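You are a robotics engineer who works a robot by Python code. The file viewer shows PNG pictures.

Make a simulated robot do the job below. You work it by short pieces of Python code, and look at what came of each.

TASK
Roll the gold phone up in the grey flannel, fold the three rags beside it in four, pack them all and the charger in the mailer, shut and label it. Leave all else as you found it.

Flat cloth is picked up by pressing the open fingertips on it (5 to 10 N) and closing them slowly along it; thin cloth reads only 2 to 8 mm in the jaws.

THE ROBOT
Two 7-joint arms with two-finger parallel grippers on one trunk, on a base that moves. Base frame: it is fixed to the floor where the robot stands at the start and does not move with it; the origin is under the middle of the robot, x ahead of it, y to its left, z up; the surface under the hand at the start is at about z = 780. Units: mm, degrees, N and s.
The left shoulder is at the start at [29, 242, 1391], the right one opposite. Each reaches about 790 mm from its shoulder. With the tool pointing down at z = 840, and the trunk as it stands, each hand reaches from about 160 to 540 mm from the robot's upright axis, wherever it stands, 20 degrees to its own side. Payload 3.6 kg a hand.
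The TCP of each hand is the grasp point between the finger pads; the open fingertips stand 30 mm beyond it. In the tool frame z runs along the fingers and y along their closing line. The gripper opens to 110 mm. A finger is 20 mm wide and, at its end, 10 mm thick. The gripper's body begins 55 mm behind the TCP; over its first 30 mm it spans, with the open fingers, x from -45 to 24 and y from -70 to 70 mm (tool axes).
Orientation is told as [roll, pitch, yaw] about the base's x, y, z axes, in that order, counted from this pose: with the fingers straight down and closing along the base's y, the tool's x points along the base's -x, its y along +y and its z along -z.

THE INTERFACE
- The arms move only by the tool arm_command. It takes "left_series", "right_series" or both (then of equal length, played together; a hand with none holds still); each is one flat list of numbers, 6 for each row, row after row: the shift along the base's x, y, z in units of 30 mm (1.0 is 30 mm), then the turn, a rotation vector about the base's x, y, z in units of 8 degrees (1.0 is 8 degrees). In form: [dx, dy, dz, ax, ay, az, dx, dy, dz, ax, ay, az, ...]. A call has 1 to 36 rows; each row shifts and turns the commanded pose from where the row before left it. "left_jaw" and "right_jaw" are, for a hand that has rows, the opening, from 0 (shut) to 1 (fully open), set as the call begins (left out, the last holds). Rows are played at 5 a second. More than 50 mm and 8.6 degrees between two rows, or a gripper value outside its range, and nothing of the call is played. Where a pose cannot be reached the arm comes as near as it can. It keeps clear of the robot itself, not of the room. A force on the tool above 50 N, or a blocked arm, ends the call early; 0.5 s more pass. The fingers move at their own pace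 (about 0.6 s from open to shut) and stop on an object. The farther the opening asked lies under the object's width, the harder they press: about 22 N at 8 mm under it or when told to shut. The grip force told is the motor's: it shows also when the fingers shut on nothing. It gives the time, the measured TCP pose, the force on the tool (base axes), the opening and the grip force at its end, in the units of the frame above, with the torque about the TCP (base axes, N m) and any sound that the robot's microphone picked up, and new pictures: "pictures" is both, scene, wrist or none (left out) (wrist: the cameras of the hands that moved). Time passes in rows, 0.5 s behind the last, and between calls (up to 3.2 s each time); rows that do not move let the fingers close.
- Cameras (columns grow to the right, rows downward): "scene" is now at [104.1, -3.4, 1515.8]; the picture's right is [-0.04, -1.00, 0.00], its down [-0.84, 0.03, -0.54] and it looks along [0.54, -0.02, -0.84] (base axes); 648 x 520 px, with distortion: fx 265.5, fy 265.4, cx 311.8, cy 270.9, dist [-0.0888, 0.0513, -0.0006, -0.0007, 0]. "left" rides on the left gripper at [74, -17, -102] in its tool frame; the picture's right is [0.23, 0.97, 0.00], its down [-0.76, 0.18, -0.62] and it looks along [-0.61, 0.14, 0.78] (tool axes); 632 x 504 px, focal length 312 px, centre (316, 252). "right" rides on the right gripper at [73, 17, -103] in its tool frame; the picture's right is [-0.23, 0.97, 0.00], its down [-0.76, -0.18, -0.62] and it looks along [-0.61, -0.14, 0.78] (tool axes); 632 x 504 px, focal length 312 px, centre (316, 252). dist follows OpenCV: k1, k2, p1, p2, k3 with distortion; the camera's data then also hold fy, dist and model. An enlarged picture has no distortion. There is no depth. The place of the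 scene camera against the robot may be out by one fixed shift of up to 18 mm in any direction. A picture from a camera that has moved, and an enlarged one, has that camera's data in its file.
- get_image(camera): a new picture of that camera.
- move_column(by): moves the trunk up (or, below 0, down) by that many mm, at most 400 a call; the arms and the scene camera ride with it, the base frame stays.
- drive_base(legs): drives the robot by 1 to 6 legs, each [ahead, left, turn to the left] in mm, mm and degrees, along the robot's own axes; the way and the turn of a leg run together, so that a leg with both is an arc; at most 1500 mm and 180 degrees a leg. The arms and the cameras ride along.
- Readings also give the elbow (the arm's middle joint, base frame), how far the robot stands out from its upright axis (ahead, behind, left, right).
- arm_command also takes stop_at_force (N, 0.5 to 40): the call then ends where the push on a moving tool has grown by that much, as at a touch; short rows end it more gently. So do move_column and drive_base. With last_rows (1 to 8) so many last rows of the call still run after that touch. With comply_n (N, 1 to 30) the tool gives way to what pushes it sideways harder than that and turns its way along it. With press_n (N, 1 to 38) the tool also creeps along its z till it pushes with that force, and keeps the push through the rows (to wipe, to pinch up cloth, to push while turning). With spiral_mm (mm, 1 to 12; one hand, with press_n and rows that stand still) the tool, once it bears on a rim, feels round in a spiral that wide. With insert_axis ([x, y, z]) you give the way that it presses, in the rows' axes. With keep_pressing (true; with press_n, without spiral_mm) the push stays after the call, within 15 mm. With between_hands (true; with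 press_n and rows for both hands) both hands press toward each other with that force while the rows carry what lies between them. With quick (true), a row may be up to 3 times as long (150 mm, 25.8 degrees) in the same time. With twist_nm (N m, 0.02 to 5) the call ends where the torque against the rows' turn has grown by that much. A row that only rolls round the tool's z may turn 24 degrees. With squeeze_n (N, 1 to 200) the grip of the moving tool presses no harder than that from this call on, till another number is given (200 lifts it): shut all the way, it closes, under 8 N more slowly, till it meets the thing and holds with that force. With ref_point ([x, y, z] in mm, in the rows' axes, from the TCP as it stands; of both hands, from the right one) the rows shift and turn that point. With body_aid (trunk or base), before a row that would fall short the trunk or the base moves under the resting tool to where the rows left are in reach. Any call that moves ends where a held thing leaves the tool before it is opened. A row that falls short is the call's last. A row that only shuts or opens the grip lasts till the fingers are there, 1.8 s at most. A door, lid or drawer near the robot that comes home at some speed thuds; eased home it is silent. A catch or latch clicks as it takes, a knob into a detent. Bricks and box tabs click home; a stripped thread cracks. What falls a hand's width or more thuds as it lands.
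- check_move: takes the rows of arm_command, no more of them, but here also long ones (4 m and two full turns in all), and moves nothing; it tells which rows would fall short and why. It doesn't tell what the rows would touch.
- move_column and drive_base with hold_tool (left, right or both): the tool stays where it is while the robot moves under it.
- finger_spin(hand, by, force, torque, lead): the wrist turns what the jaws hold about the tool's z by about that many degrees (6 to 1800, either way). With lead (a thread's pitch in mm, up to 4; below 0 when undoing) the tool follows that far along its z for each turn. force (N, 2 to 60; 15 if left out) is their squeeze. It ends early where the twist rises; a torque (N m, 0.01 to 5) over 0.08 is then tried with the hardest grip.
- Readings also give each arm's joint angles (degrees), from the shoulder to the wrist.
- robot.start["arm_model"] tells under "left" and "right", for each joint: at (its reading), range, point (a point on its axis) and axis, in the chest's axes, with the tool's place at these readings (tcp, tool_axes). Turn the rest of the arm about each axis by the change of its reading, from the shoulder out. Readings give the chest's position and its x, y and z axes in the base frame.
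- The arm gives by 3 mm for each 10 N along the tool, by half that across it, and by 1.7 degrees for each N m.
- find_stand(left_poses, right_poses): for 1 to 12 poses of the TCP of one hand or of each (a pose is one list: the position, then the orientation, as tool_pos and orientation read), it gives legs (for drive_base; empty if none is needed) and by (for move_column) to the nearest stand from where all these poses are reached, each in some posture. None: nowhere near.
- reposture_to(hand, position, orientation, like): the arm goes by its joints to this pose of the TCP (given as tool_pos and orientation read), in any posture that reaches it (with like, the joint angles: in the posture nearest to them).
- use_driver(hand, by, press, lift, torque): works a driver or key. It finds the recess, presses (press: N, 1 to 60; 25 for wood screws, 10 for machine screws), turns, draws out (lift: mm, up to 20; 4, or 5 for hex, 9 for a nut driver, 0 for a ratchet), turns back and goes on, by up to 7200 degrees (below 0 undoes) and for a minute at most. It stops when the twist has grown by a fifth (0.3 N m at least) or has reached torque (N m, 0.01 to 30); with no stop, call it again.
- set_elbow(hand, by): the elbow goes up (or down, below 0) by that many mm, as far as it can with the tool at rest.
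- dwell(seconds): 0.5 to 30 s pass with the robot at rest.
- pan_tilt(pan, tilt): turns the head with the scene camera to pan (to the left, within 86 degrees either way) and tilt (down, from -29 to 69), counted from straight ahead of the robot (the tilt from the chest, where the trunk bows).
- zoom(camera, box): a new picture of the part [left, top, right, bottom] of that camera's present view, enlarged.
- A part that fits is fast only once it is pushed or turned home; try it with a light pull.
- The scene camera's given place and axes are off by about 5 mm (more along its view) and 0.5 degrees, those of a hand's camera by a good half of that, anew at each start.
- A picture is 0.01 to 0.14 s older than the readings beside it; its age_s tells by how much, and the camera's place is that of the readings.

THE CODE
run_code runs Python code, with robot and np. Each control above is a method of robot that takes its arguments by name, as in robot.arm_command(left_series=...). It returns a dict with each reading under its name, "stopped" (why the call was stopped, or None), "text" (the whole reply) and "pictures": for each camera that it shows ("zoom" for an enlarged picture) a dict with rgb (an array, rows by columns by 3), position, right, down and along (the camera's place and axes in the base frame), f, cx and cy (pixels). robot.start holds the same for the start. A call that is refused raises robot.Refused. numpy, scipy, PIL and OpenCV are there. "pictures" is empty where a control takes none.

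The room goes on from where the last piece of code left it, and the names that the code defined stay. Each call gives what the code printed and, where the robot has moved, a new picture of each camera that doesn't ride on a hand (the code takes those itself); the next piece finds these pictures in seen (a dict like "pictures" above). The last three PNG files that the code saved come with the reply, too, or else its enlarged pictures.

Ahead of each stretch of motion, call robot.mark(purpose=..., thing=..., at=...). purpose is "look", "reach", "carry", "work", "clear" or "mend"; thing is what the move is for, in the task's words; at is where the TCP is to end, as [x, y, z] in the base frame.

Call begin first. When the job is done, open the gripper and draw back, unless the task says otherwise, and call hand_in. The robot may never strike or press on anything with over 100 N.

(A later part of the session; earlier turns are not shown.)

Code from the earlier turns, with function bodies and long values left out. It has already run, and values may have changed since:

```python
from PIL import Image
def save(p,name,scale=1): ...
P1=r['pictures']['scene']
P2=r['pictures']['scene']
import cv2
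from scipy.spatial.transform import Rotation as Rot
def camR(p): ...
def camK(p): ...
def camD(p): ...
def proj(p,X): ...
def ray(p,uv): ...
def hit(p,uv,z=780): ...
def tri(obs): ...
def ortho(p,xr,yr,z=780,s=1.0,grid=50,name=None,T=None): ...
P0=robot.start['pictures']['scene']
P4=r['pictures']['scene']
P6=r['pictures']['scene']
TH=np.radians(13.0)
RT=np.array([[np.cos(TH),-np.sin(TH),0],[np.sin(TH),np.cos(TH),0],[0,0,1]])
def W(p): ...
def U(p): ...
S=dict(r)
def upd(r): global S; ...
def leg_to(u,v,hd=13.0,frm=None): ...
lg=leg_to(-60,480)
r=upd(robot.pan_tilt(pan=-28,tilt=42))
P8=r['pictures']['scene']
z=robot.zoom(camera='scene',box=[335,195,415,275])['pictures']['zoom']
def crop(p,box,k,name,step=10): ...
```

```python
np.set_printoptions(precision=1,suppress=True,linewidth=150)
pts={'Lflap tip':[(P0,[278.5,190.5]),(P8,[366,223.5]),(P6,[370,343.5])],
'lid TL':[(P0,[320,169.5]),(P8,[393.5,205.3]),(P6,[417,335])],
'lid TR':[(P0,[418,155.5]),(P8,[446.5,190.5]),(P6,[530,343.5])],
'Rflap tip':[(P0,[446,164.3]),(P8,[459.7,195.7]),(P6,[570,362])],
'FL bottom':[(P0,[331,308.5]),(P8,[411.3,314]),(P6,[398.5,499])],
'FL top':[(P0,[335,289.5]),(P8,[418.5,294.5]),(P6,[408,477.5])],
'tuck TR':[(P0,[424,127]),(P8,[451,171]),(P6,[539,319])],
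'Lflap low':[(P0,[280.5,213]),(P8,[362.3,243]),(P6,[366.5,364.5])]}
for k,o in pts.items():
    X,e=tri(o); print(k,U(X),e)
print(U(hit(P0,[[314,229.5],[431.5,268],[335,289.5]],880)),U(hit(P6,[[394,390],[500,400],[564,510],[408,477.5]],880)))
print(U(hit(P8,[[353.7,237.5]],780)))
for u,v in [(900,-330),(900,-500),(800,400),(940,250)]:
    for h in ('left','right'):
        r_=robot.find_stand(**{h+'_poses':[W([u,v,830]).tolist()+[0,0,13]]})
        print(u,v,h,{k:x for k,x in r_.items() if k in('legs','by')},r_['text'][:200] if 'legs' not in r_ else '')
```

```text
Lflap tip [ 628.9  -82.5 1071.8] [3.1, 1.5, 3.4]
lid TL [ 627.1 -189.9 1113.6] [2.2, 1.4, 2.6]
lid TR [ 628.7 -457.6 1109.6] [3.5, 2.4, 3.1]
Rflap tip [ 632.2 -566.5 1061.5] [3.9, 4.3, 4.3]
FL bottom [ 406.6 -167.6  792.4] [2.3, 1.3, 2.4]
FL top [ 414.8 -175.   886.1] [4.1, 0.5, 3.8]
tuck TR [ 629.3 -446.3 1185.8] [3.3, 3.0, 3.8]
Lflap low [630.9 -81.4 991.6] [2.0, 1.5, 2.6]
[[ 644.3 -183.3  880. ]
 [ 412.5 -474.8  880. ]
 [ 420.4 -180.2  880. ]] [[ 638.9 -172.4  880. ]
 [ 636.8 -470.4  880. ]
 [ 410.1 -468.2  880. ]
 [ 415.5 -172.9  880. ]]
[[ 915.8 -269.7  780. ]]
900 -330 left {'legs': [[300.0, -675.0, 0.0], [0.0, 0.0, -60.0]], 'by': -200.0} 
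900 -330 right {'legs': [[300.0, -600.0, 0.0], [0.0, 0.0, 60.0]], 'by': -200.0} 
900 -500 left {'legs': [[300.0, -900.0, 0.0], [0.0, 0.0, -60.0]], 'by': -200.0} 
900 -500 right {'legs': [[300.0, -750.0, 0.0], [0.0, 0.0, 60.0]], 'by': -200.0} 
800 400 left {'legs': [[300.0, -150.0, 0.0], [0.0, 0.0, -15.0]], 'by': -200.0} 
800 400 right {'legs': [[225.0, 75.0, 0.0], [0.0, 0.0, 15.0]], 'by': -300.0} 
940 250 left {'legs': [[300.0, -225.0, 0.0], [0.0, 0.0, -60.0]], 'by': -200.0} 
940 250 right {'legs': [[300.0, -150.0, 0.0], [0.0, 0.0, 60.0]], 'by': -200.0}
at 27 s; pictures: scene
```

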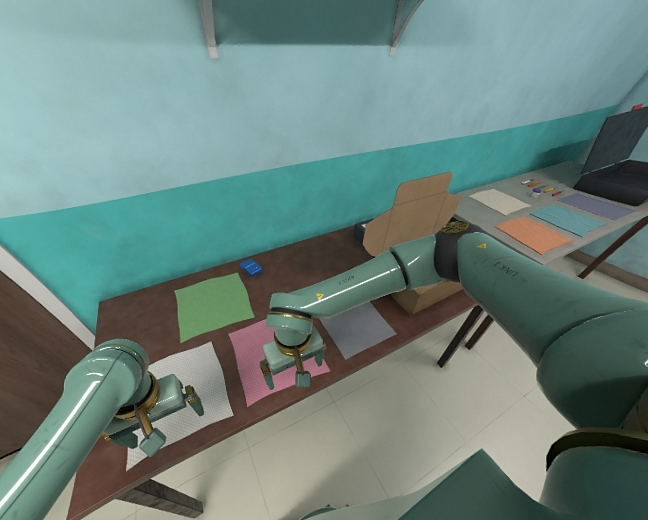

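```python
for u,v,z_ in [(1000,400,830),(1100,400,830),(1200,400,830),(1400,400,830)]:
    r_=robot.find_stand(left_poses=[W([u,v,z_]).tolist()+[0,0,13]])
    print(u,v,r_['text'][-300:])
r_=robot.check_move(right_series=list(W([300,0,-100])/30)+[0,0,0]); print(r_['text'])
crop(P0,[230,380,400,450],6,'c0.png'); crop(P8,[260,440,520,520],5,'c8.png')
```

```text
1000 400 legs: [[300.0, -150.0, 0.0], [0.0, 0.0, -60.0]]
by: -200.0
1100 400 legs: [[750.0, 525.0, 0.0], [0.0, 0.0, -90.0]]
by: -300.0
1200 400 legs: [[750.0, 525.0, 0.0], [0.0, 0.0, -90.0]]
by: -300.0
1400 400 legs: None
by: None
right hand would fall short: row 1 (row 1: joint 7 at its end (1 is at the shoulder); short by 135.0 mm and 0.0 degrees; the last pose is in reach with the trunk moved by -400.0 mm; with body_aid the robot looks for a place from which the rows are in reach)
at 27 s; pictures: scene, c0.png, c8.png
```

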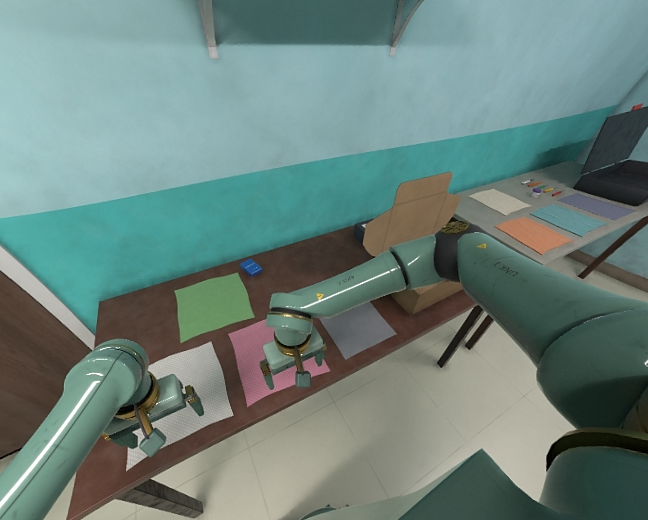

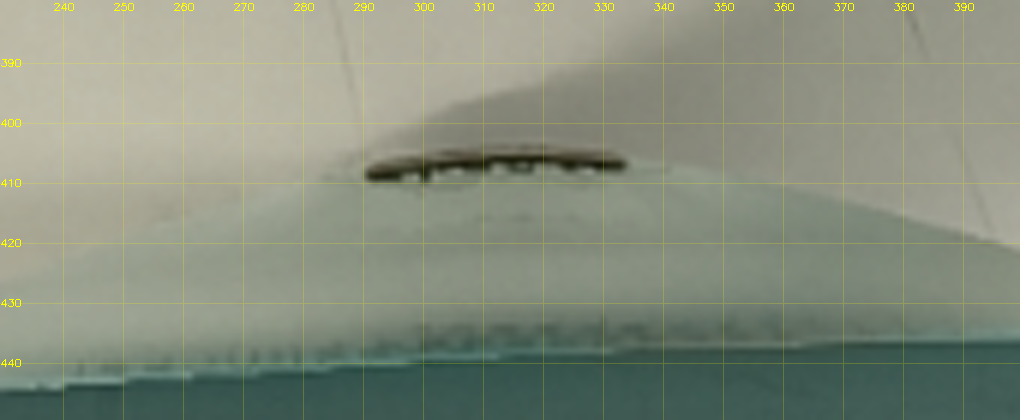

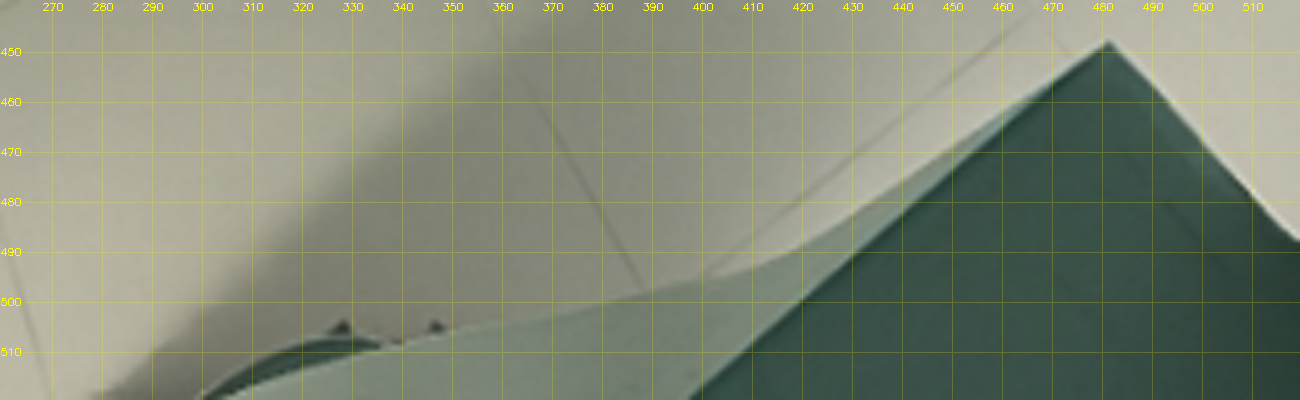

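```python
X,e=tri([(P8,[213.5,57]),(P6,[277,142.5]),(P4,[133,268])]); print(U(X),e)
X2,e=tri([(P8,[392.5,54]),(P6,[496.5,149.5]),(P4,[336.5,261])]); print(U(X2),e)
def hit_u(p,uv,u):
    d=U(ray(p,uv)); o=U(p['position']); t=(u-o[0])/d[:,0]; return o+d*t[:,None]
print(hit_u(P6,[[235,73],[277,72]],U(X)[0]), hit_u(P6,[[188,42]],830), P4['position'],P6['position'])
```

```text
[1021.3  228.8 1504. ] [1.1, 2.7, 1.9]
[1006.9 -422.3 1501.8] [1.7, 6.0, 4.4]
[[1021.3  339.5 1686.8]
 [1021.3  215.7 1686.4]] [[ 830.   366.7 1715.8]] [ 136.3  -10.1 1605.1] [ 125.3   37.2 1562. ]
at 27 s; pictures: none, as the robot has not moved
```

```python
R0=np.diag([-1.,1,-1])
def Rof(o): return Rot.from_euler('xyz',o,degrees=True).as_matrix()@R0
def oof(R): return Rot.from_matrix(R@R0).as_euler('xyz',degrees=True)
def rx(a): return Rot.from_euler('x',a,degrees=True).as_matrix()
def ry(a): return Rot.from_euler('y',a,degrees=True).as_matrix()
def rz(a): return Rot.from_euler('z',a,degrees=True).as_matrix()
def D(yaw=0,pitch=0,roll=0):
    "tool matrix in table frame: yaw first, then lean about table v (pitch; <0 points the fingers ahead) and u (roll; >0 points fingers left)"
    return rx(roll)@ry(pitch)@rz(yaw)@R0
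def pose(h): return U(S[h+'_tool_pos']), RT.T@Rof(S[h+'_orientation'])
def frame(z,y):
    z=np.array(z,float); z/=np.linalg.norm(z); y=np.array(y,float); y=y-z*(y@z); y/=np.linalg.norm(y)
    return np.c_[np.cross(y,z),y,z]
AM=robot.start['arm_model']
def fk(h,q,chest=None):
    m=AM[h]; R=np.eye(3); t=np.zeros(3); P=[]; A=[]
    for i in range(7):
        a=np.array(m['axis'][i]); a=a/np.linalg.norm(a); p=np.array(m['point'][i])
        P.append(R@p+t); A.append(R@a)
        Ri=Rot.from_rotvec(a*np.radians(q[i]-m['at'][i])).as_matrix()
        t=R@(p-Ri@p)+t; R=R@Ri
    tcp=R@np.array(m['tcp'])+t; Rt=R@np.array(m['tool_axes']).T
    cp,cR=chest if chest is not None else chest_now()
    return cR@tcp+cp, cR@Rt, np.array(P)@cR.T+cp, np.array(A)@cR.T
def chest_now(): return U(S['chest position']), RT.T@np.array(S['chest axes']).T
for h in('left','right'):
    p,R,P,A=fk(h,S[h+'_joint angles']); print(h,p,pose(h)[0],oof(R),oof(pose(h)[1]),P[3],U(S[h+'_elbow']))
print(chest_now())
print(np.array(S['chest axes']))
```

```text
left [ 331.   598.1 1012.7] [ 331.9  597.8 1012.6] [-0.1  0.3  0.2] [0.  0.2 0.2] [ 133.3  797.7 1135.1] [ 133.8  797.2 1135. ]
right [326.8 331.  999.1] [326.9 330.9 998.8] [-0.1 -0.2 -0.6] [-0.2 -0.1 -0.6] [ 227.8   83.7 1302.1] [ 227.7   83.9 1302.1]
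(array([ -49.7,  478.1, 1391.4]), array([[ 1.,  0.,  0.],
       [-0.,  1., -0.],
       [-0.,  0.,  1.]]))
[[ 1.   0.2 -0. ]
 [-0.2  1.   0. ]
 [ 0.   0.   1. ]]
at 27 s; pictures: none, as the robot has not moved
```

```python
from scipy.spatial.transform import Slerp
from scipy.ndimage import gaussian_filter1d
CMD={}
def ang(Ra,Rb): return np.degrees(Rot.from_matrix(Rb@Ra.T).magnitude())
def plan(paths,v=36,w=7.5,blend=0.6,ease=1.5,start=None,nmin=1):
    "paths: {hand:[(p,R or None),...]} with equal counts; returns {hand:[(p,R)...]} per row"
    full={}
    for h,wp in paths.items():
        cur=(start or {}).get(h) or pose(h); L=[cur]
        for x in wp:
            p,R=x if isinstance(x,tuple) else (x,None)
            L.append((np.array(p,float) if p is not None else L[-1][0],R if R is not None else L[-1][1]))
        full[h]=L
    n=len(next(iter(full.values())))
    vs=np.broadcast_to(v,(n-1,))
    dur=[max(max(np.linalg.norm(L[i+1][0]-L[i][0])/vs[i],ang(L[i][1],L[i+1][1])/w,1e-3) for L in full.values()) for i in range(n-1)]
    T=np.r_[0,np.cumsum(dur)]; tot=T[-1]
    e=min(ease,tot); N=max(nmin,int(np.ceil(tot+e)))
    tt=np.linspace(0,1,2001); a=max(e/(tot+e),1e-3)
    vel=np.minimum(1,np.minimum(tt/a,(1-tt)/a)); s=np.cumsum(vel); s=(s-s[0])/(s[-1]-s[0])*tot
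    sk=np.interp(np.arange(1,N+1)/N,tt,s); sk[-1]=tot
    out={}
    for h,L in full.items():
        g=np.linspace(0,tot,1001); Pp=np.array([np.interp(g,T,[x[0][k] for x in L]) for k in range(3)]).T
        if blend>0 and n>2:
            sg=blend/tot*1000; pad=min(1000,int(4*sg)+1)
            E=np.vstack([2*Pp[0]-Pp[pad:0:-1],Pp,2*Pp[-1]-Pp[-2:-pad-2:-1]])
            Pp=gaussian_filter1d(E,sg,axis=0,mode='nearest')[pad:pad+1001]
        Pk=np.array([np.interp(sk,g,Pp[:,k]) for k in range(3)]).T; Pk[-1]=L[-1][0]
        Rk=Slerp(T,Rot.from_matrix([x[1] for x in L]))(np.clip(sk,0,tot)).as_matrix()
        out[h]=[L[0]]+list(zip(Pk,Rk))
    return out
def rows(seq):
    o=[]
    for (p0,Ra),(p1,Rb) in zip(seq[:-1],seq[1:]):
        o.append(list(W(p1-p0)/30)+list(W(np.degrees(Rot.from_matrix(Rb@Ra.T).as_rotvec()))/8))
    return np.array(o)
def brief(r=None):
    s=f"t={S['t']} stop={S.get('stopped')} base={U(S['robot x, y, heading'][:2]+[0])[:2]},{S['robot x, y, heading'][2]-13:.1f} chest={chest_now()[0]}"
    for h in('left','right'):
        p,R=pose(h); s+=f"\n {h[0]}: p={p} o={oof(R)} F={U(S[h+'_contact_force'])} T={np.round(U(S[h+'_wrist_torque']),2).tolist()} open={S[h+'_opening']} g={S[h+'_finger_force']} q={np.round(S[h+'_joint angles']).astype(int).tolist()} el={U(S[h+'_elbow']).round()}"
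    if r is not None:
        known=('t:','left_','right_','trunk','robot x','stands','chest','head pan')
        ex=[l for l in r['text'].split('\n') if not l.startswith(known) or 'mean' in l]
        if ex: s+='\n '+' | '.join(ex)
    print(s)
def play(pl,jaw=None,hold=0,quiet=False,**kw):
    rr={h:np.vstack([rows(s),np.zeros((hold,6))]) for h,s in pl.items()}; n=len(next(iter(rr.values())))
    k=int(np.ceil(n/36)); idx=np.linspace(0,n,k+1).round().astype(int); pics=kw.pop('pictures',None)
    for a,b in zip(idx[:-1],idx[1:]):
        args={h+'_series':[float(x) for x in rr[h][a:b].ravel()] for h in rr}
        if jaw and a==0:
            for h,j in jaw.items(): args[h+'_jaw']=float(np.clip(j/110,0,1))
        if pics and b==n: args['pictures']=pics
        r=upd(robot.arm_command(**args,**kw))
        if r['stopped']: break
    for h,s in pl.items(): CMD[h]=s[-1] if not r['stopped'] else pose(h)
    if not quiet: brief(r)
    return r
def check(pl):
    args={}
    for h,s in pl.items():
        if len(s)>37: s=[s[i] for i in np.linspace(0,len(s)-1,37).round().astype(int)]
        args[h+'_series']=[float(x) for x in rows(s).ravel()]
    t=robot.check_move(**args)['text']; return t
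def mark(purpose,thing,at): robot.mark(purpose=purpose,thing=thing,at=[float(x) for x in W(at)])
def ik(h,p,R,q0,chest=None,it=60,qref=None):
    q=np.array(q0,float); rg=np.array(AM[h]['range'])
    for _ in range(it):
        t,Rt,P,A=fk(h,q,chest); e=np.r_[(p-t)/300,Rot.from_matrix(R@Rt.T).as_rotvec()]
        if np.linalg.norm(e)<5e-4: break
        J=np.vstack([np.cross(A,t-P).T/300,A.T]); n_=np.linalg.norm(e)
        if n_>0.3: e*=0.3/n_
        dq=np.degrees(J.T@np.linalg.solve(J@J.T+1e-3*np.eye(6),e))
        q=np.clip(q+dq,rg[:,0]+2,rg[:,1]-2)
    t,Rt,P,A=fk(h,q,chest)
    return q,np.linalg.norm(p-t),ang(R,Rt),P
def chest_at(u,v,hd,z=1391.4,pitch=1.5,fwd=10):
    return np.array([u,v,z])+rz(hd)@[fwd,0,0], rz(hd)@ry(pitch)
ch=chest_at(150,60,-40)
q=S['left_joint angles']; p0,Ra,_,_=fk('left',q,ch); print(p0, fk('right',S['right_joint angles'],ch)[0])
pl=plan({'left':[([560,-60,1200],None),([760,-190,1240],D(-50))]},start={'left':(p0,Ra)})
for p,R in pl['left'][1:]:
    q,e,a,P=ik('left',p,R,q,ch); print(p,q.round(),round(e),P[3])
```

```text
[ 526.9  -98.6 1012.8] [ 352.5 -300.9  999.3]
[ 528.9  -96.3 1023.8] [  31.   19.  -44.  103.   91. -142.  105.] 0 [ 509.6  182.4 1139.6]
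[ 534.3  -90.  1054.4] [  35.   22.  -45.  107.  101. -147.  113.] 0 [ 530.2  185.  1155.3]
[ 540.2  -83.1 1088.2] [  41.   26.  -48.  110.  112. -150.  120.] 0 [ 556.9  188.6 1180.4]
[ 546.2  -76.1 1121.9] [  48.   30.  -51.  113.  121. -151.  125.] 0 [ 581.5  192.3 1210.1]
[ 552.3  -69.2 1155.6] [  55.   33.  -53.  114.  129. -150.  129.] 0 [ 601.4  195.9 1241. ]
[ 560.9  -65.3 1186.1] [  61.   36.  -55.  114.  135. -150.  130.] 0 [ 615.2  197.9 1269. ]
[ 580.9  -74.  1202.8] [  64.   35.  -54.  110.  137. -152.  127.] 0 [ 619.6  190.4 1282.2]
[ 608.9  -91.8 1209.8] [  65.   32.  -53.  102.  137. -155.  122.] 0 [ 618.3  173.7 1285.4]
[ 637.8 -110.6 1215.6] [  67.   28.  -50.   92.  136. -158.  116.] 0 [ 614.6  152.7 1288. ]
[ 666.7 -129.4 1221.3] [  68.   23.  -46.   82.  133. -162.  110.] 0 [ 608.   127.2 1291.3]
[ 695.6 -148.2 1227.1] [  70.   18.  -42.   70.  125. -162.   99.] 0 [ 598.9   97.9 1299.9]
[ 724.6 -167.  1232.9] [  72.    8.  -29.   55.  107. -162.   85.] 0 [ 579.2   56.9 1311.2]
[ 750.7 -184.  1238.1] [  79.    1.  -18.   35.   76. -144.   57.] 0 [ 563.8   23.6 1352.2]
[ 760. -190. 1240.] [  86.   -0.  -22.   20.   70. -130.   45.] 0 [ 559.5   15.1 1390.6]
at 27 s; pictures: none, as the robot has not moved
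```

```python
lg=leg_to(150,110,13-35); print(lg)
mark("reach","gold phone behind the lid",[720,-100,1200])
r=upd(robot.drive_base(legs=[lg]))
r=upd(robot.pan_tilt(pan=0,tilt=45))
brief(r); print(S['stands out'])
P9=r['pictures']['scene']; save(P9,'s.png',2)
```

```text
[318.1279870529096, -294.28962581441954, -34.80000000000001]
t=33.0 stop=None base=[149.4 115.9],-35.2 chest=[ 159.8  109.4 1391.5]
 l: p=[ 540.6  -13.6 1012.6] o=[  0.    0.2 -35.1] F=[ 0.1 -0.1  0.1] T=[0.01, 0.01, 0.01] open=109.9 g=0.2 q=[30, 18, -44, 101, 87, -139, 102] el=[ 494.  264. 1135.]
 r: p=[ 382.2 -228.3  998.7] o=[ -0.2  -0.1 -35.9] F=[-0.3  0.2  0. ] T=[-0.03, -0.03, 0.01] open=109.9 g=0.0 q=[74, 34, -106, 103, -134, 82, -128] el=[ 158. -373. 1302.]
[450.0, 310.0, 390.0, 460.0]
at 33 s; pictures: scene, s.png
```

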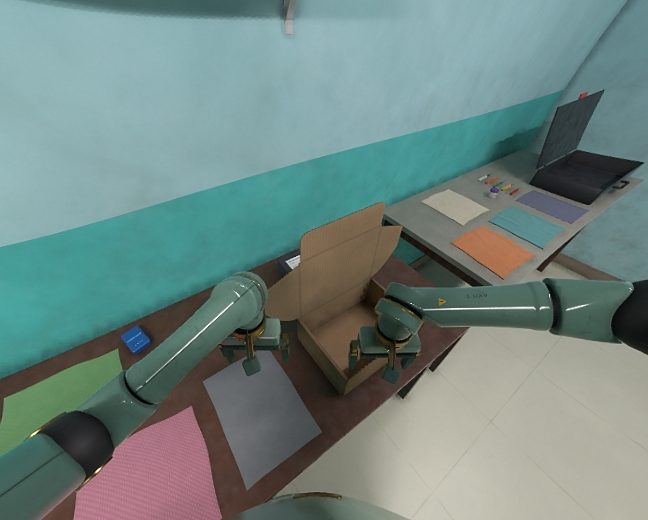

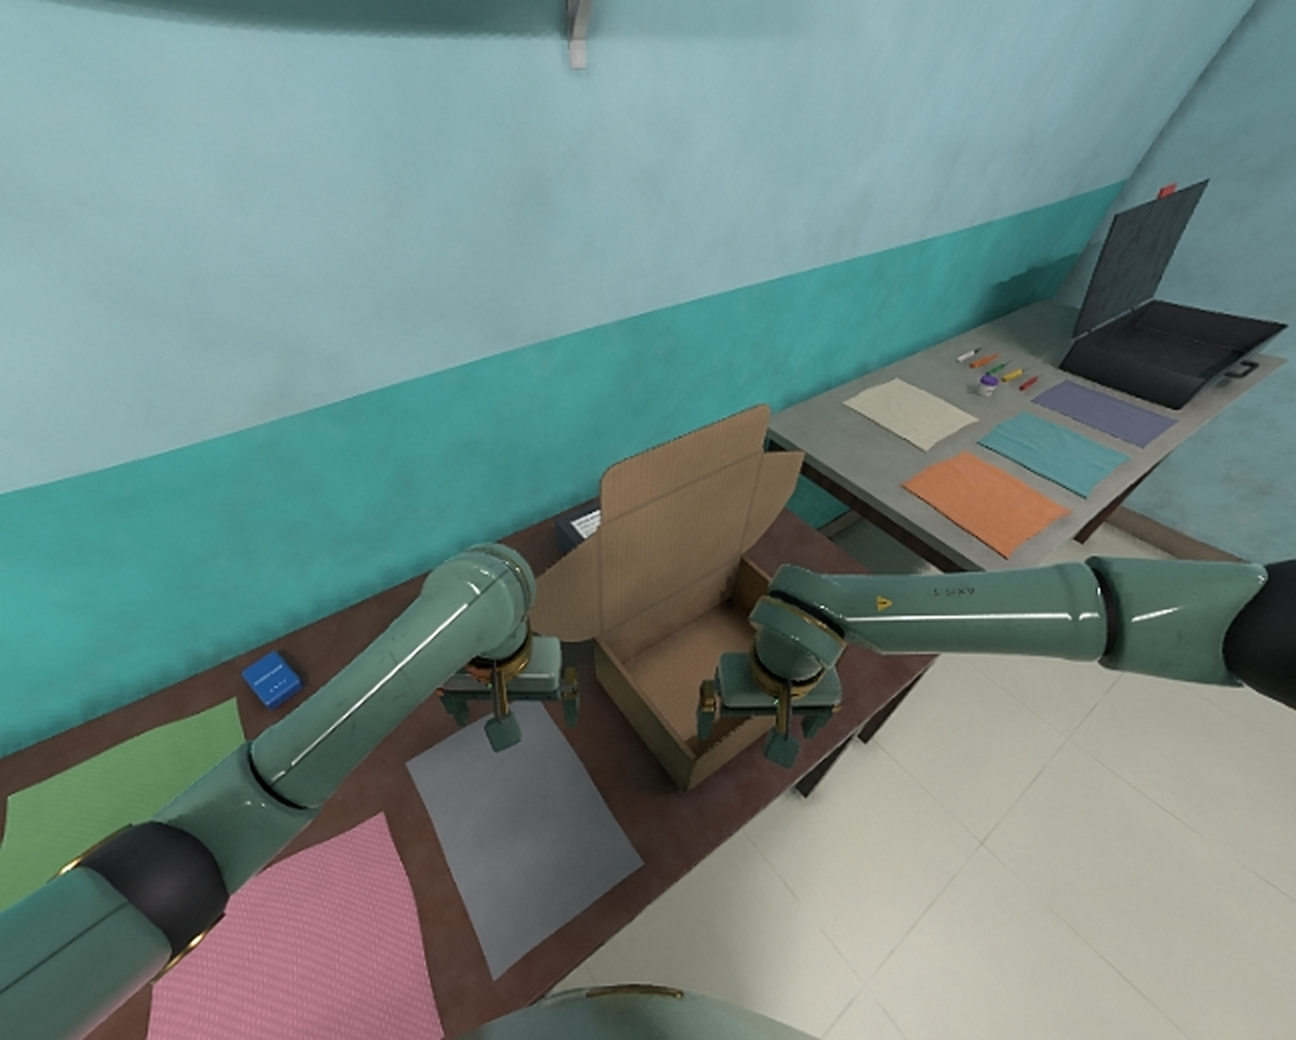

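```python
Rl=rz(-70)@D(0,-15)
pl=plan({'left':[([600,30,1110],rz(-48)@D(0,-5)),([735,-40,1160],Rl)]})
print(check(pl))
q=S['left_joint angles']
for p,R in pl['left'][1:]:
    q,e,a,P=ik('left',p,R,q); print(p,q.round(),round(e),P[3])
z=robot.zoom(camera='scene',box=[265,235,325,285])['pictures']['zoom']; save(z,'z0.png',1.2)
```

```text
every row is in reach
[ 545.7   -9.8 1021. ] [  31.   19.  -44.  102.   89. -140.  102.] 0 [ 499.1  267.2 1138.6]
[ 560.2    0.8 1044.8] [  33.   22.  -43.  106.   95. -143.  102.] 0 [ 514.   277.5 1149.1]
[ 576.6   12.7 1071.5] [  35.   26.  -42.  109.  101. -146.  101.] 0 [ 530.7  289.2 1163.2]
[ 594.1   22.2 1096.8] [  38.   29.  -40.  111.  106. -147.   98.] 0 [ 545.3  298.4 1177.8]
[ 616.9   19.9 1114.9] [  40.   29.  -37.  109.  107. -148.   92.] 0 [ 551.3  294.4 1184.5]
[ 644.4    6.9 1126.4] [  41.   25.  -32.  103.  104. -149.   81.] 0 [ 550.   275.8 1183.9]
[ 672.8   -7.7 1137. ] [  43.   21.  -27.   97.   99. -148.   69.] 0 [ 547.7  251.9 1184.9]
[ 701.1  -22.4 1147.5] [  45.   17.  -22.   90.   92. -146.   55.] 0 [ 547.1  226.8 1191.1]
[ 726.2  -35.4 1156.7] [  48.   14.  -18.   83.   86. -141.   43.] 0 [ 550.7  207.7 1203.2]
[ 735.  -40. 1160.] [  50.   13.  -18.   80.   84. -139.   38.] 0 [ 553.5  202.6 1209.2]
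at 33 s; pictures: scene, z0.png
```

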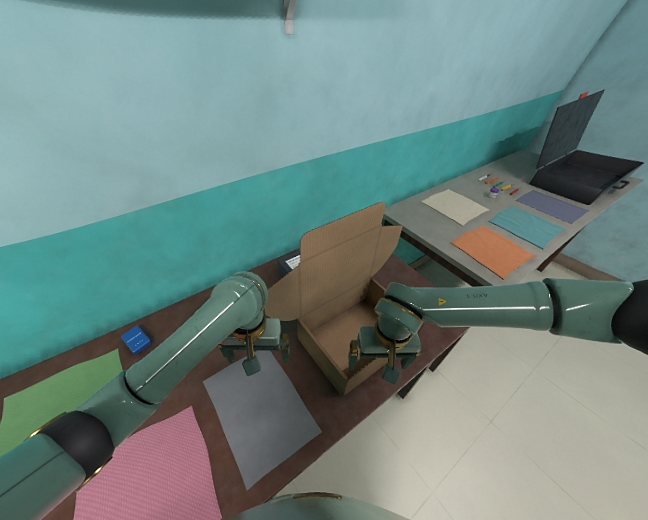

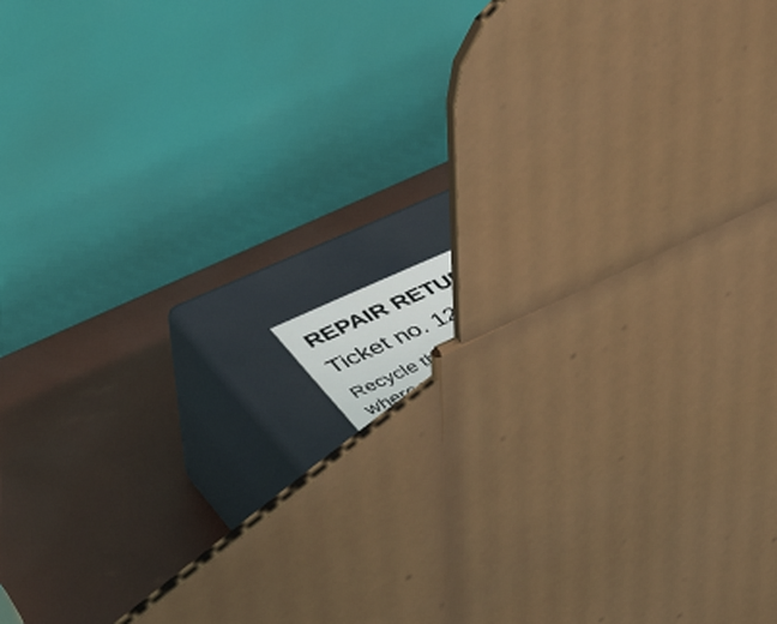

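```python
mark("reach","gold phone behind the lid",[735,-40,1160])
r=play(pl,pictures='wrist')
L1=r['pictures']['left']
def show(p,name,scale=1.5,rot=True):
    a=p['rgb'].astype(np.uint8)
    im=Image.fromarray(a[::-1,::-1] if rot else a); im.resize((int(im.width*scale),int(im.height*scale)),Image.LANCZOS).save(name)
show(L1,'l.png',1.8)
```

```text
t=35.5 stop=None base=[149.4 115.8],-35.2 chest=[ 159.8  109.6 1391.8]
 l: p=[ 734.7  -39.5 1160.2] o=[ -0.2 -14.9 -69.8] F=[-0.3 -0.1 -0.1] T=[-0.03, -0.02, 0.01] open=109.9 g=0.1 q=[53, 20, -28, 80, 90, -130, 39] el=[ 574.  229. 1227.]
 r: p=[ 382.3 -228.2  998.7] o=[ -0.2  -0.1 -35.9] F=[-0.1 -0.1 -0.2] T=[0.01, -0.0, 0.01] open=109.9 g=0.1 q=[74, 34, -106, 103, -134, 82, -128] el=[ 158. -373. 1302.]
 left joints allow a turn about the tool's z of: [210.0, -130.0]
at 35 s; pictures: scene, l.png
```

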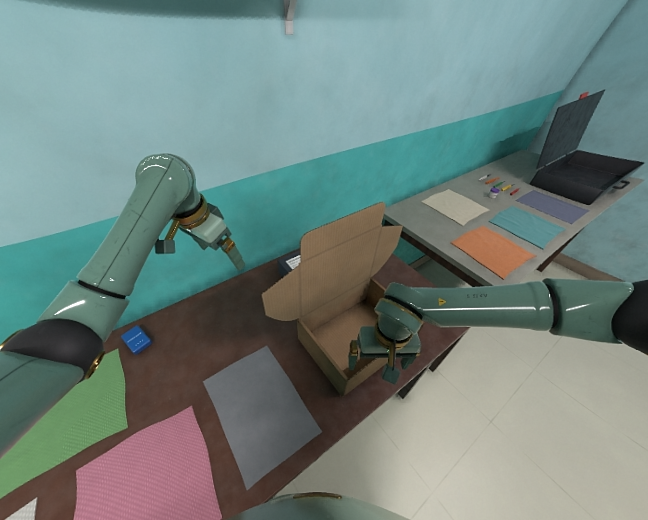

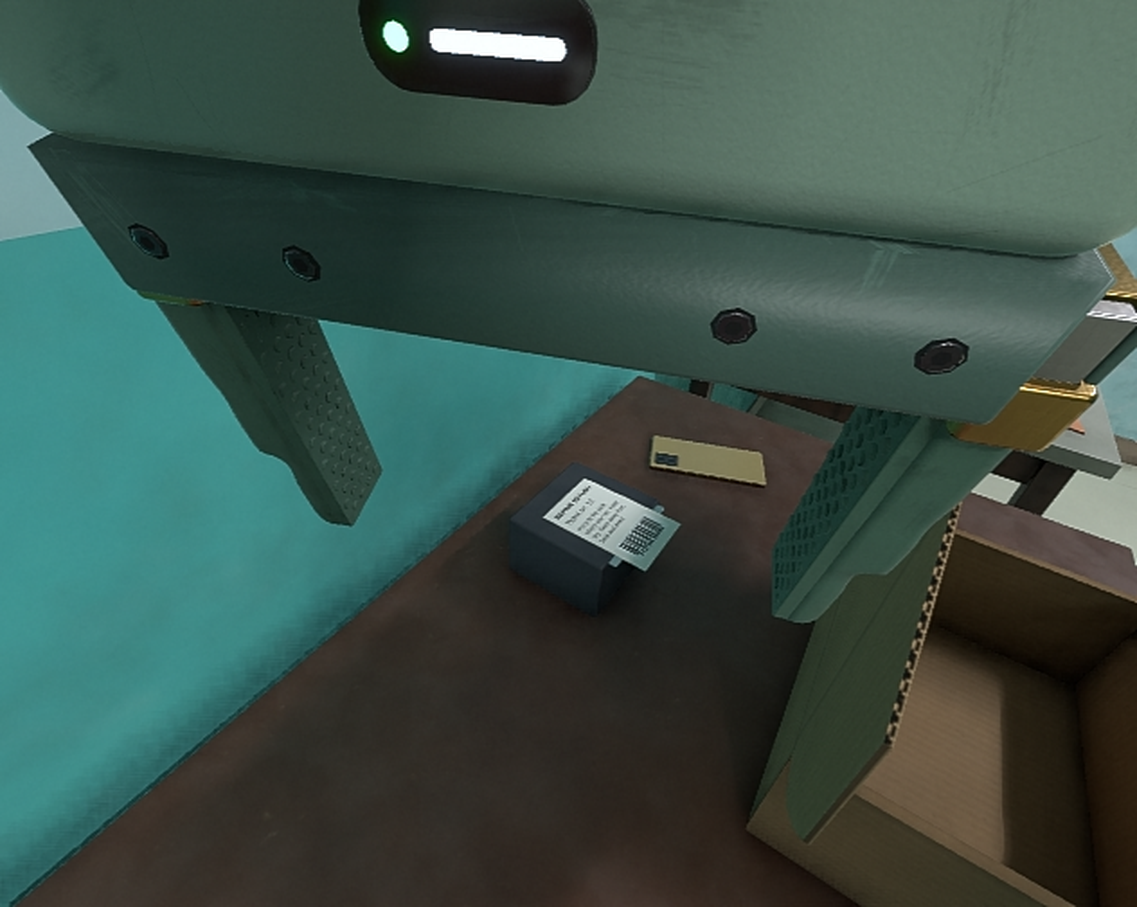

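```python
ortho(L1,(550,1080),(-800,0),z=788,s=1.5,grid=50,name='o0.png',T=W)
z=robot.zoom(camera='left',box=[190,150,370,310])['pictures']['zoom']; ZL1=z; show(z,'z0.png',1.8)
print(U(L1['position']))
```

```text
[ 686.1   44.6 1240.1]
at 35 s; pictures: o0.png, z0.png
```

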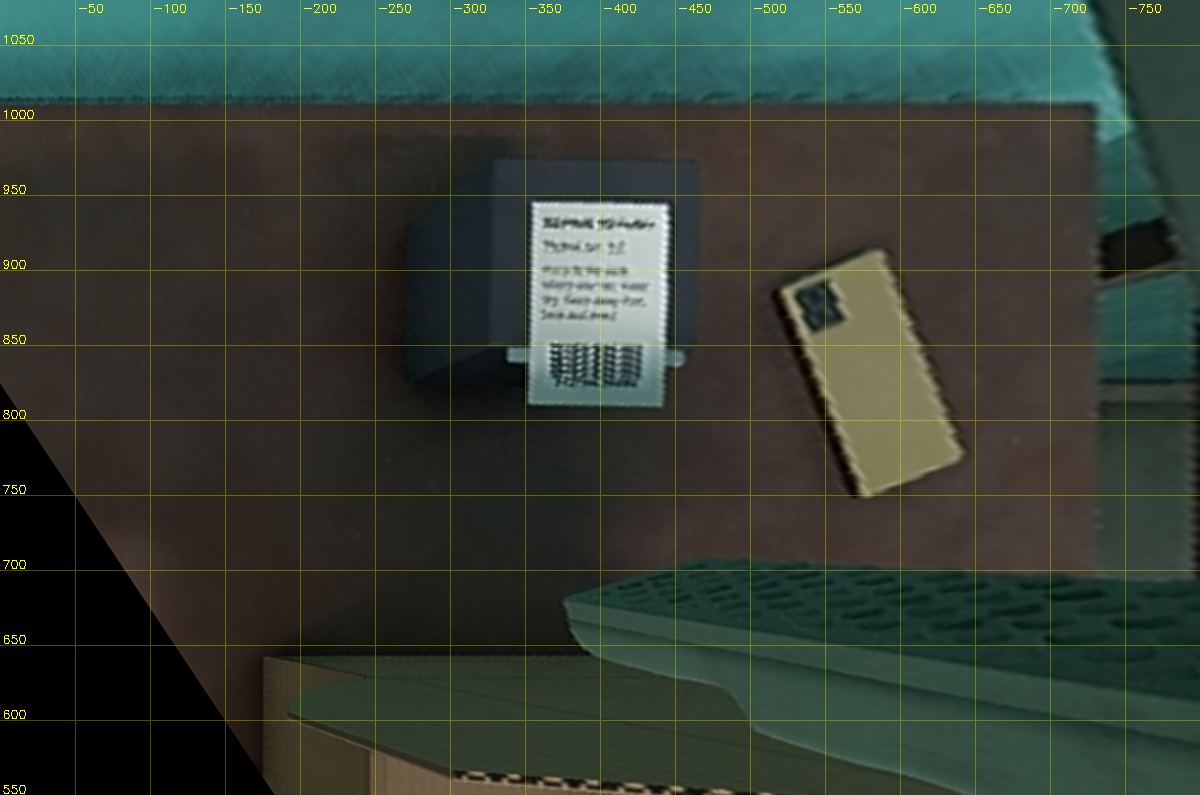

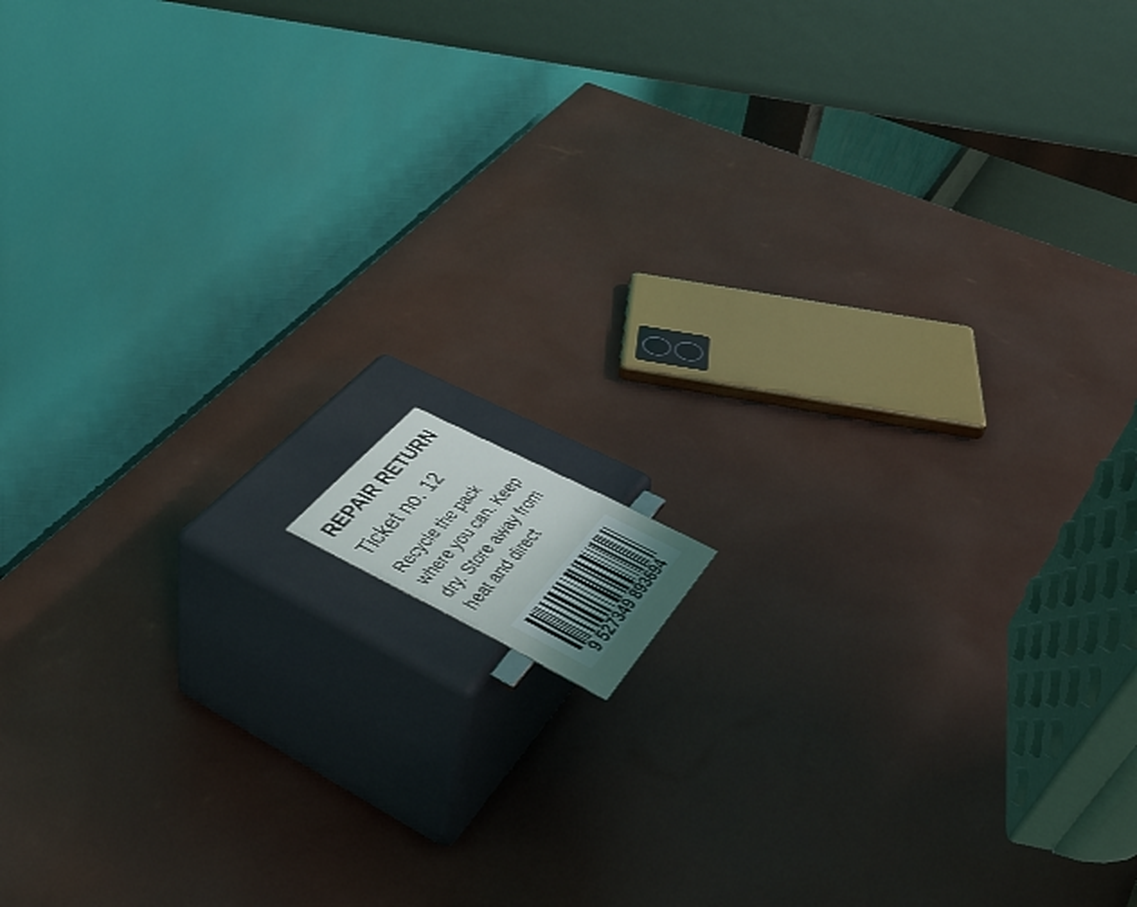

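```python
print('legs',U(hit(P0,[[406,349],[446,337]],0)),U(hit(P1,[[298,389],[315,351]],0)),U(hit(P8,[[200,513],[440,366],[468,348]],0)))
X,e=tri([(P0,[444,157]),(P9,[383,210]),(P1,[201,230])]); print('grey far corner',U(X),e)
X,e=tri([(P0,[547,277]),(P8,[543,262]),(P1,[325,265])]); print('grey near corner',U(X),e)
def toRobot(X,P_base): 
    x,y,h=P_base; return (np.array(X)-[x,y,0])@rz(h)
for z_ in (150,300): print(toRobot(hit(P0,[[190,444],[240,423],[312,405],[390,419],[435,432]],z_),[2.7,.3,.1]), toRobot(hit(P8,[[330,508],[400,495],[425,487],[465,460]],z_),[-167.6,454.9,12.8]))
def stand(**kw):
    a={k+'_poses':[W(p).tolist()+oof(RT@R).tolist() for p,R in v] for k,v in kw.items()}
    r_=robot.find_stand(**a)
    if r_['legs'] is None: return None
    x,y,h=S['robot x, y, heading']
    for f,l,t in r_['legs']:
        d=rz(h)@[f,l,0]; x+=d[0]; y+=d[1]; h+=t
    return U([x,y,0])[:2].round(),round(h-13),r_['by']
for pit in (0,-25):
    for extra in ([],[([650,-1000,1000],D(0,-20))],[([600,-1200,1000],D(0,-20))]):
        print(pit,len(extra),stand(right=[([831,-579,812],rz(21)@D(0,pit))]+extra))
```

```text
legs [[ 377.6 -669.2    0. ]
 [ 375.3 -934.8    0. ]] [[ 386.  -689.1    0. ]
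 [ 387.  -961.9    0. ]] [[ 389.5  804.2    0. ]
 [ 382.3 -667.1    0. ]
 [ 380.8 -935.8    0. ]]
grey far corner [ 955.2 -881.2  834.7] [12.3, 4.6, 7.7]
grey near corner [ 327.2 -903.5  798.6] [11.7, 7.8, 6.9]
[[  92.4  535.2  150. ]
 [ 168.3  320.9  150. ]
 [ 232.2  -10.7  150. ]
 [ 154.3 -366.6  150. ]
 [  90.2 -561.1  150. ]] [[ 185.8 -172.4  150. ]
 [  84.1 -447.5  150. ]
 [  54.3 -557.8  150. ]
 [  38.  -786.2  150. ]]
[[  93.4  476.   300. ]
 [ 161.   285.3  300. ]
 [ 217.9   -9.9  300. ]
 [ 148.5 -326.8  300. ]
 [  91.5 -499.9  300. ]] [[ 177.9 -159.1  300. ]
 [  87.1 -404.5  300. ]
 [  60.5 -503.   300. ]
 [  46.  -706.7  300. ]]
0 0 (array([ 222., -302.]), 25, -200.0)
0 1 (array([ 240., -407.]), 25, -200.0)
0 1 (array([  85., -756.]), 55, -400.0)
-25 0 (array([ 247., -137.]), 25, -200.0)
-25 1 (array([ 240., -407.]), 25, -200.0)
-25 1 (array([  67., -652.]), 25, -400.0)
at 35 s; pictures: scene
```

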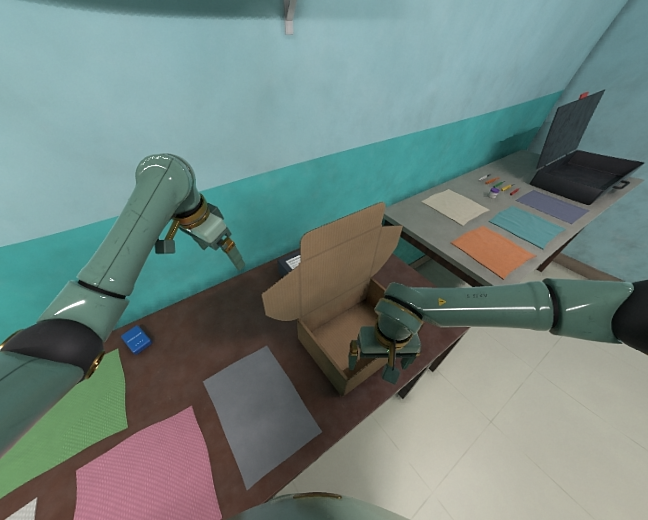

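```python
def camInRobot(p,b):
    q=dict(p); Rb=rz(b[2]); q['position']=(p['position']-[b[0],b[1],0])@Rb
    for k in('right','down','along'): q[k]=p[k]@Rb
    return q
B0=[2.7,.3,.1];B8=[-167.6,454.9,12.8];B9=S['robot x, y, heading']
a,b,c=camInRobot(P0,B0),camInRobot(P8,B8),camInRobot(P9,B9)
print(a['position'],b['position'],c['position'])
print(tri([(a,[333.5,406.5]),(c,[341,497]),(b,[336,508.5])]), tri([(a,[291,408.5]),(c,[293.5,496.5])]))
# joint-space search for comfortable postures
def ik_all(h,p,R,chest,n=40,seed=0):
    rg=np.array(AM[h]['range']); rs=np.random.RandomState(seed); out=[]
    for i in range(n):
        q,e,a,P=ik(h,p,R,rs.uniform(rg[:,0],rg[:,1])*0.8,chest,it=80)
        if e<1 and a<0.5: out.append((float(np.min(np.minimum(q-rg[:,0],rg[:,1]-q))),q,P))
    return sorted(out,key=lambda x:-x[0])
for st in [(200,-400,20),(200,-380,0),(150,-450,25)]:
  for pit in (0,-20):
    ch=chest_at(*st,z=1191)
    q,e,a,P=ik('right',np.array([831,-579,812.]),rz(21)@D(0,pit),S['right_joint angles'],ch,it=200)
    print(st,pit,q.round(),round(e),'sh',P[1].round(),'el',P[3].round(),'wr',P[5].round())
```

```text
[ 101.4   -3.9 1515.8] [ 112.   -49.6 1540. ] [ 121.4    0.2 1534.8]
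(array([  95.9,    4. , 1775.3]), [21.1, 20.5, 29.8]) (array([162.9,  40. , 828.3]), [2.6, 2.6])
(200, -400, 20) 0 [  86.   39. -124.   57.  -90.   67. -170.] 0 sh [ 310. -617. 1191.] el [ 611. -695. 1151.] wr [ 831. -579. 1002.]
(200, -400, 20) -20 [  74.   54. -101.   78. -122.   53. -161.] 0 sh [ 310. -617. 1191.] el [ 575. -770. 1123.] wr [ 770. -602.  991.]
(200, -380, 0) 0 [  79.    4. -123.   21.  -82.   78. -170.] 31 sh [ 230. -622. 1191.] el [ 532. -620. 1110.] wr [ 801. -578. 1010.]
(200, -380, 0) -20 [  81.   17. -118.   45.  -90.   48. -170.] 0 sh [ 230. -622. 1191.] el [ 527. -690. 1122.] wr [ 770. -602.  991.]
(150, -450, 25) 0 [  80.   32. -116.   36.  -90.   75. -170.] 0 sh [ 279. -656. 1191.] el [ 584. -672. 1122.] wr [ 830. -579. 1002.]
(150, -450, 25) -20 [  73.   49.  -99.   67. -117.   54. -165.] 0 sh [ 279. -656. 1191.] el [ 564. -762. 1116.] wr [ 770. -602.  991.]
at 35 s; pictures: none, as the robot has not moved
```

```python
z=robot.zoom(camera='scene',box=[200,440,420,520])['pictures']['zoom']; save(z,'z0.png',1.5)
crop(P2,[200,330,400,520],4,'c0.png')
```

```text
at 35 s; pictures: z0.png, c0.png
```

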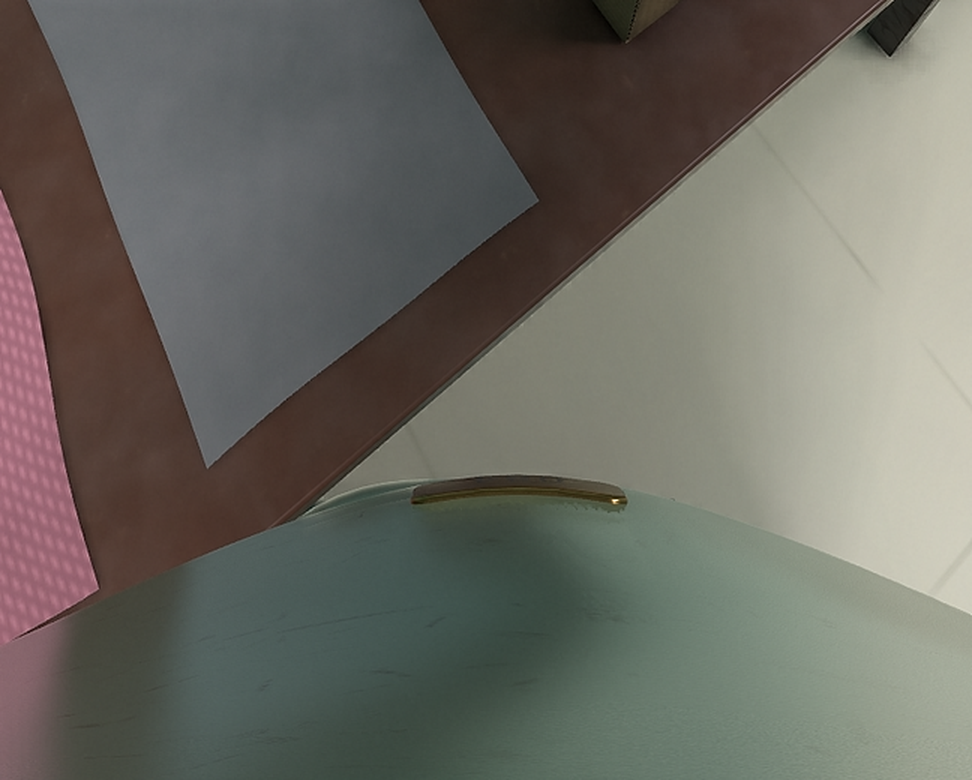

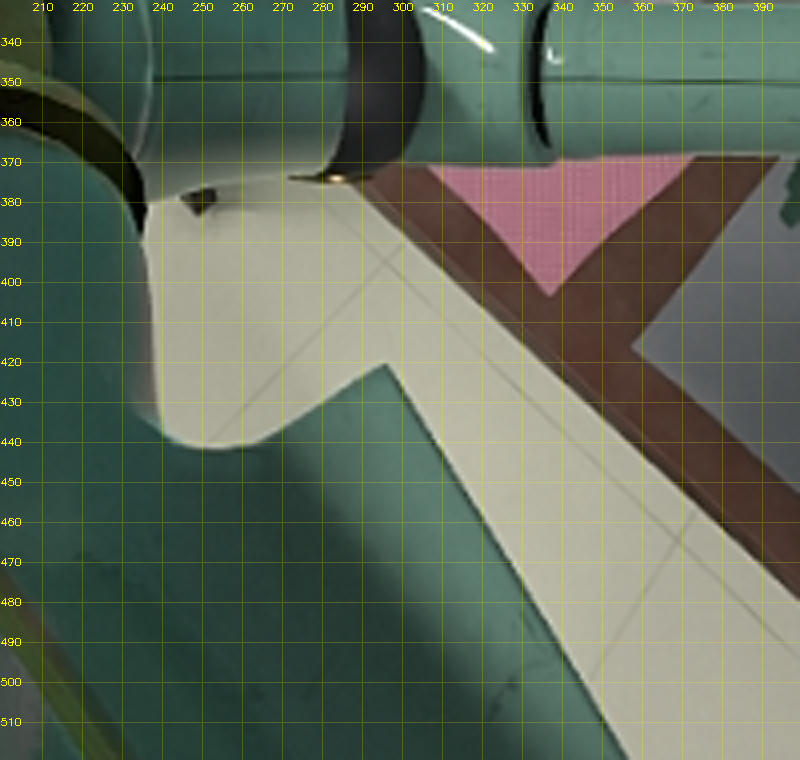

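```python
def listsol(h,p,R,ch,n=40,top=8):
    sol=ik_all(h,np.array(p,float),R,ch,n)
    for br in(-1,1):
        ss=[s for s in sol if np.sign(s[1][5])==br]; ss.sort(key=lambda s:s[2][3][2])
        for m,q,P in [ss[i] for i in np.unique(np.linspace(0,len(ss)-1,min(top,len(ss))).astype(int))] if ss else []:
            print('   ',br,round(m),q.round(),'el',P[3].round())
ch=chest_at(190,-400,20,z=1211)
print('phone'); listsol('right',[831,-579,812],rz(21)@D(0,-12),ch,top=5)
ch=chest_at(100,40,0,z=1241)
print('flannel near'); listsol('right',[390,-45,812],D(90),ch,top=5)
print('flannel far'); listsol('right',[660,-30,812],D(90),ch,top=5)
print('left near'); listsol('left',[390,100,812],D(-90),ch,top=5)
```

```text
phone
    -1 32 [  36.    9.   16.   65.   37. -108.   16.] el [ 506. -602.  975.]
    -1 23 [  40.   -0.   32.   65.   20. -107.    4.] el [ 507. -558.  983.]
    -1 13 [ 50. -10.  57.  65.  -6. -98. -14.] el [ 519. -504. 1017.]
    -1 8 [ 64. -15.  84.  65. -33. -83. -31.] el [ 541. -473. 1072.]
    -1 5 [  92.   38. -142.   65.  124.  -39.   28.] el [ 603. -694. 1191.]
    1 2 [ 35.  17.   2.  65. 162. 106. 136.] el [ 509. -641.  979.]
    1 2 [ 35.  17.   2.  65. 162. 106. 136.] el [ 509. -641.  979.]
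    1 9 [ 75. -14. 105.  65.  89.  70. 100.] el [ 561. -470. 1117.]
    1 15 [ 88.  -7. 132.  65.  73.  52. 104.] el [ 586. -494. 1173.]
    1 3 [ 93.  -2. 144.  65.  62.  43. 108.] el [ 596. -516. 1195.]
flannel near
    -1 17 [  -3.   -6.  -25.  111.   47. -142.  -12.] el [ 132. -155.  931.]
    -1 23 [   7.   10.  -40.  111.   66. -141.    8.] el [ 183. -235.  934.]
    -1 2 [  -8.  -21.  -15.  111.   26. -133.  -35.] el [107. -83. 952.]
    -1 2 [  -8.  -21.  -15.  111.   26. -133.  -35.] el [107. -83. 952.]
    -1 7 [  91.   10. -140.  111.   79.  -52.   36.] el [ 440. -235. 1214.]
    1 21 [  2.   3. -33. 111. 126. 143.  68.] el [ 157. -200.  929.]
    1 9 [ 17.  18. -52. 111. 155. 133.  98.] el [ 226. -278.  953.]
    1 2 [  51.   29.  -93.  111. -162.  100.  145.] el [ 348. -327. 1054.]
    1 2 [  92.    9. -141.  111. -128.   51. -170.] el [ 441. -230. 1219.]
    1 2 [  92.    9. -141.  111. -128.   51. -170.] el [ 441. -230. 1219.]
flannel far
left near
    -1 21 [   3.   -0.  -35.  109.   57. -143.    2.] el [162. 263. 930.]
    -1 27 [  14.   12.  -49.  109.   70. -137.   16.] el [215. 323. 942.]
    -1 2 [  -8.  -21.  -19.  109.   26. -133.  -31.] el [112. 161. 952.]
    -1 31 [  19.   15.  -55.  109.   73. -133.   19.] el [237. 341. 952.]
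    -1 10 [  89.    7. -137.  109.   82.  -55.   36.] el [ 440.  299. 1206.]
    1 21 [  2.  -2. -34. 109. 122. 143.  67.] el [156. 254. 930.]
    1 12 [ 17.  14. -54. 109. 152. 134.  98.] el [231. 336. 949.]
    1 2 [  52.   24.  -93.  109. -162.  101.  146.] el [ 357.  383. 1051.]
    1 2 [  91.    5. -140.  109. -125.   51. -170.] el [ 442.  288. 1216.]
    1 2 [  91.    5. -140.  109. -125.   51. -170.] el [ 442.  288. 1216.]
at 35 s; pictures: none, as the robot has not moved
```

```python
def base_now():
    x,y,h=S['robot x, y, heading']; return U([x,y,0]),h-13
def rel(x,y,z):
    b,h=base_now(); return b+rz(h)@[x,y,0]+[0,0,z]
b,hd=base_now()
tgt=rel(270,-345,1130); Rt=rz(hd)@D(0,-12)
for seed in ([35,30,-30,105,80,-140,60],[40,45,-40,105,100,-130,70]):
    q,e,a,P=ik('right',tgt,Rt,seed,it=200); print(q.round(),e,P[3])
q1=q; q0=np.array(S['right_joint angles'])
for s in np.linspace(0,1,11):
    p,R,P,A=fk('right',q0+(q1-q0)*s); print(round(s,1),p.round(),R[:,2].round(2),P[3].round())
ch=chest_at(190,-400,20,z=1211)
for seed in ([45,45,-40,65,90,-110,60],[55,55,-60,65,100,-100,60]):
    q,e,a,P=ik('right',np.array([831,-579,812.]),rz(21)@D(0,-12),seed,ch,it=200); print(q.round(),e,P[3])
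```

```text
[ -15.   54.   13.  142.  103. -131.   85.] 13.926300773886304 [-132.2 -294.2 1213.5]
[ -6. 100. -18. 142.  83. -72.  82.] 19.860471074296704 [-115.7 -369.4 1435.6]
0.0 [ 382. -228. 1000.] [ 0. -0. -1.] [ 158. -373. 1303.]
0.1 [ 369. -162. 1015.] [ 0.1  0.4 -0.9] [ 117. -380. 1279.]
0.2 [ 375. -130. 1059.] [ 0.3  0.7 -0.7] [  72. -383. 1265.]
0.3 [ 389. -140. 1111.] [ 0.5  0.8 -0.4] [  28. -383. 1259.]
0.4 [ 399. -186. 1152.] [ 0.8  0.6 -0.2] [ -15. -380. 1264.]
0.5 [ 395. -249. 1173.] [ 0.9  0.4 -0.2] [ -53. -377. 1278.]
0.6 [ 374. -310. 1174.] [ 1.   0.1 -0.3] [ -85. -373. 1300.]
0.7 [ 336. -354. 1161.] [ 0.9 -0.1 -0.5] [-108. -370. 1329.]
0.8 [ 286. -374. 1144.] [ 0.7 -0.2 -0.7] [-122. -368. 1364.]
0.9 [ 230. -368. 1130.] [ 0.5 -0.2 -0.9] [-124. -368. 1400.]
1.0 [ 171. -342. 1128.] [ 0.2 -0.1 -1. ] [-116. -369. 1436.]
[ 43.  38. -40.  65.  75. -89.  36.] 0.02662544458911582 [ 536.6 -720.5 1033. ]
[ 51.  44. -59.  65.  84. -80.  38.] 0.0022143299038938384 [ 551.3 -735.5 1065.4]
at 35 s; pictures: none, as the robot has not moved
```

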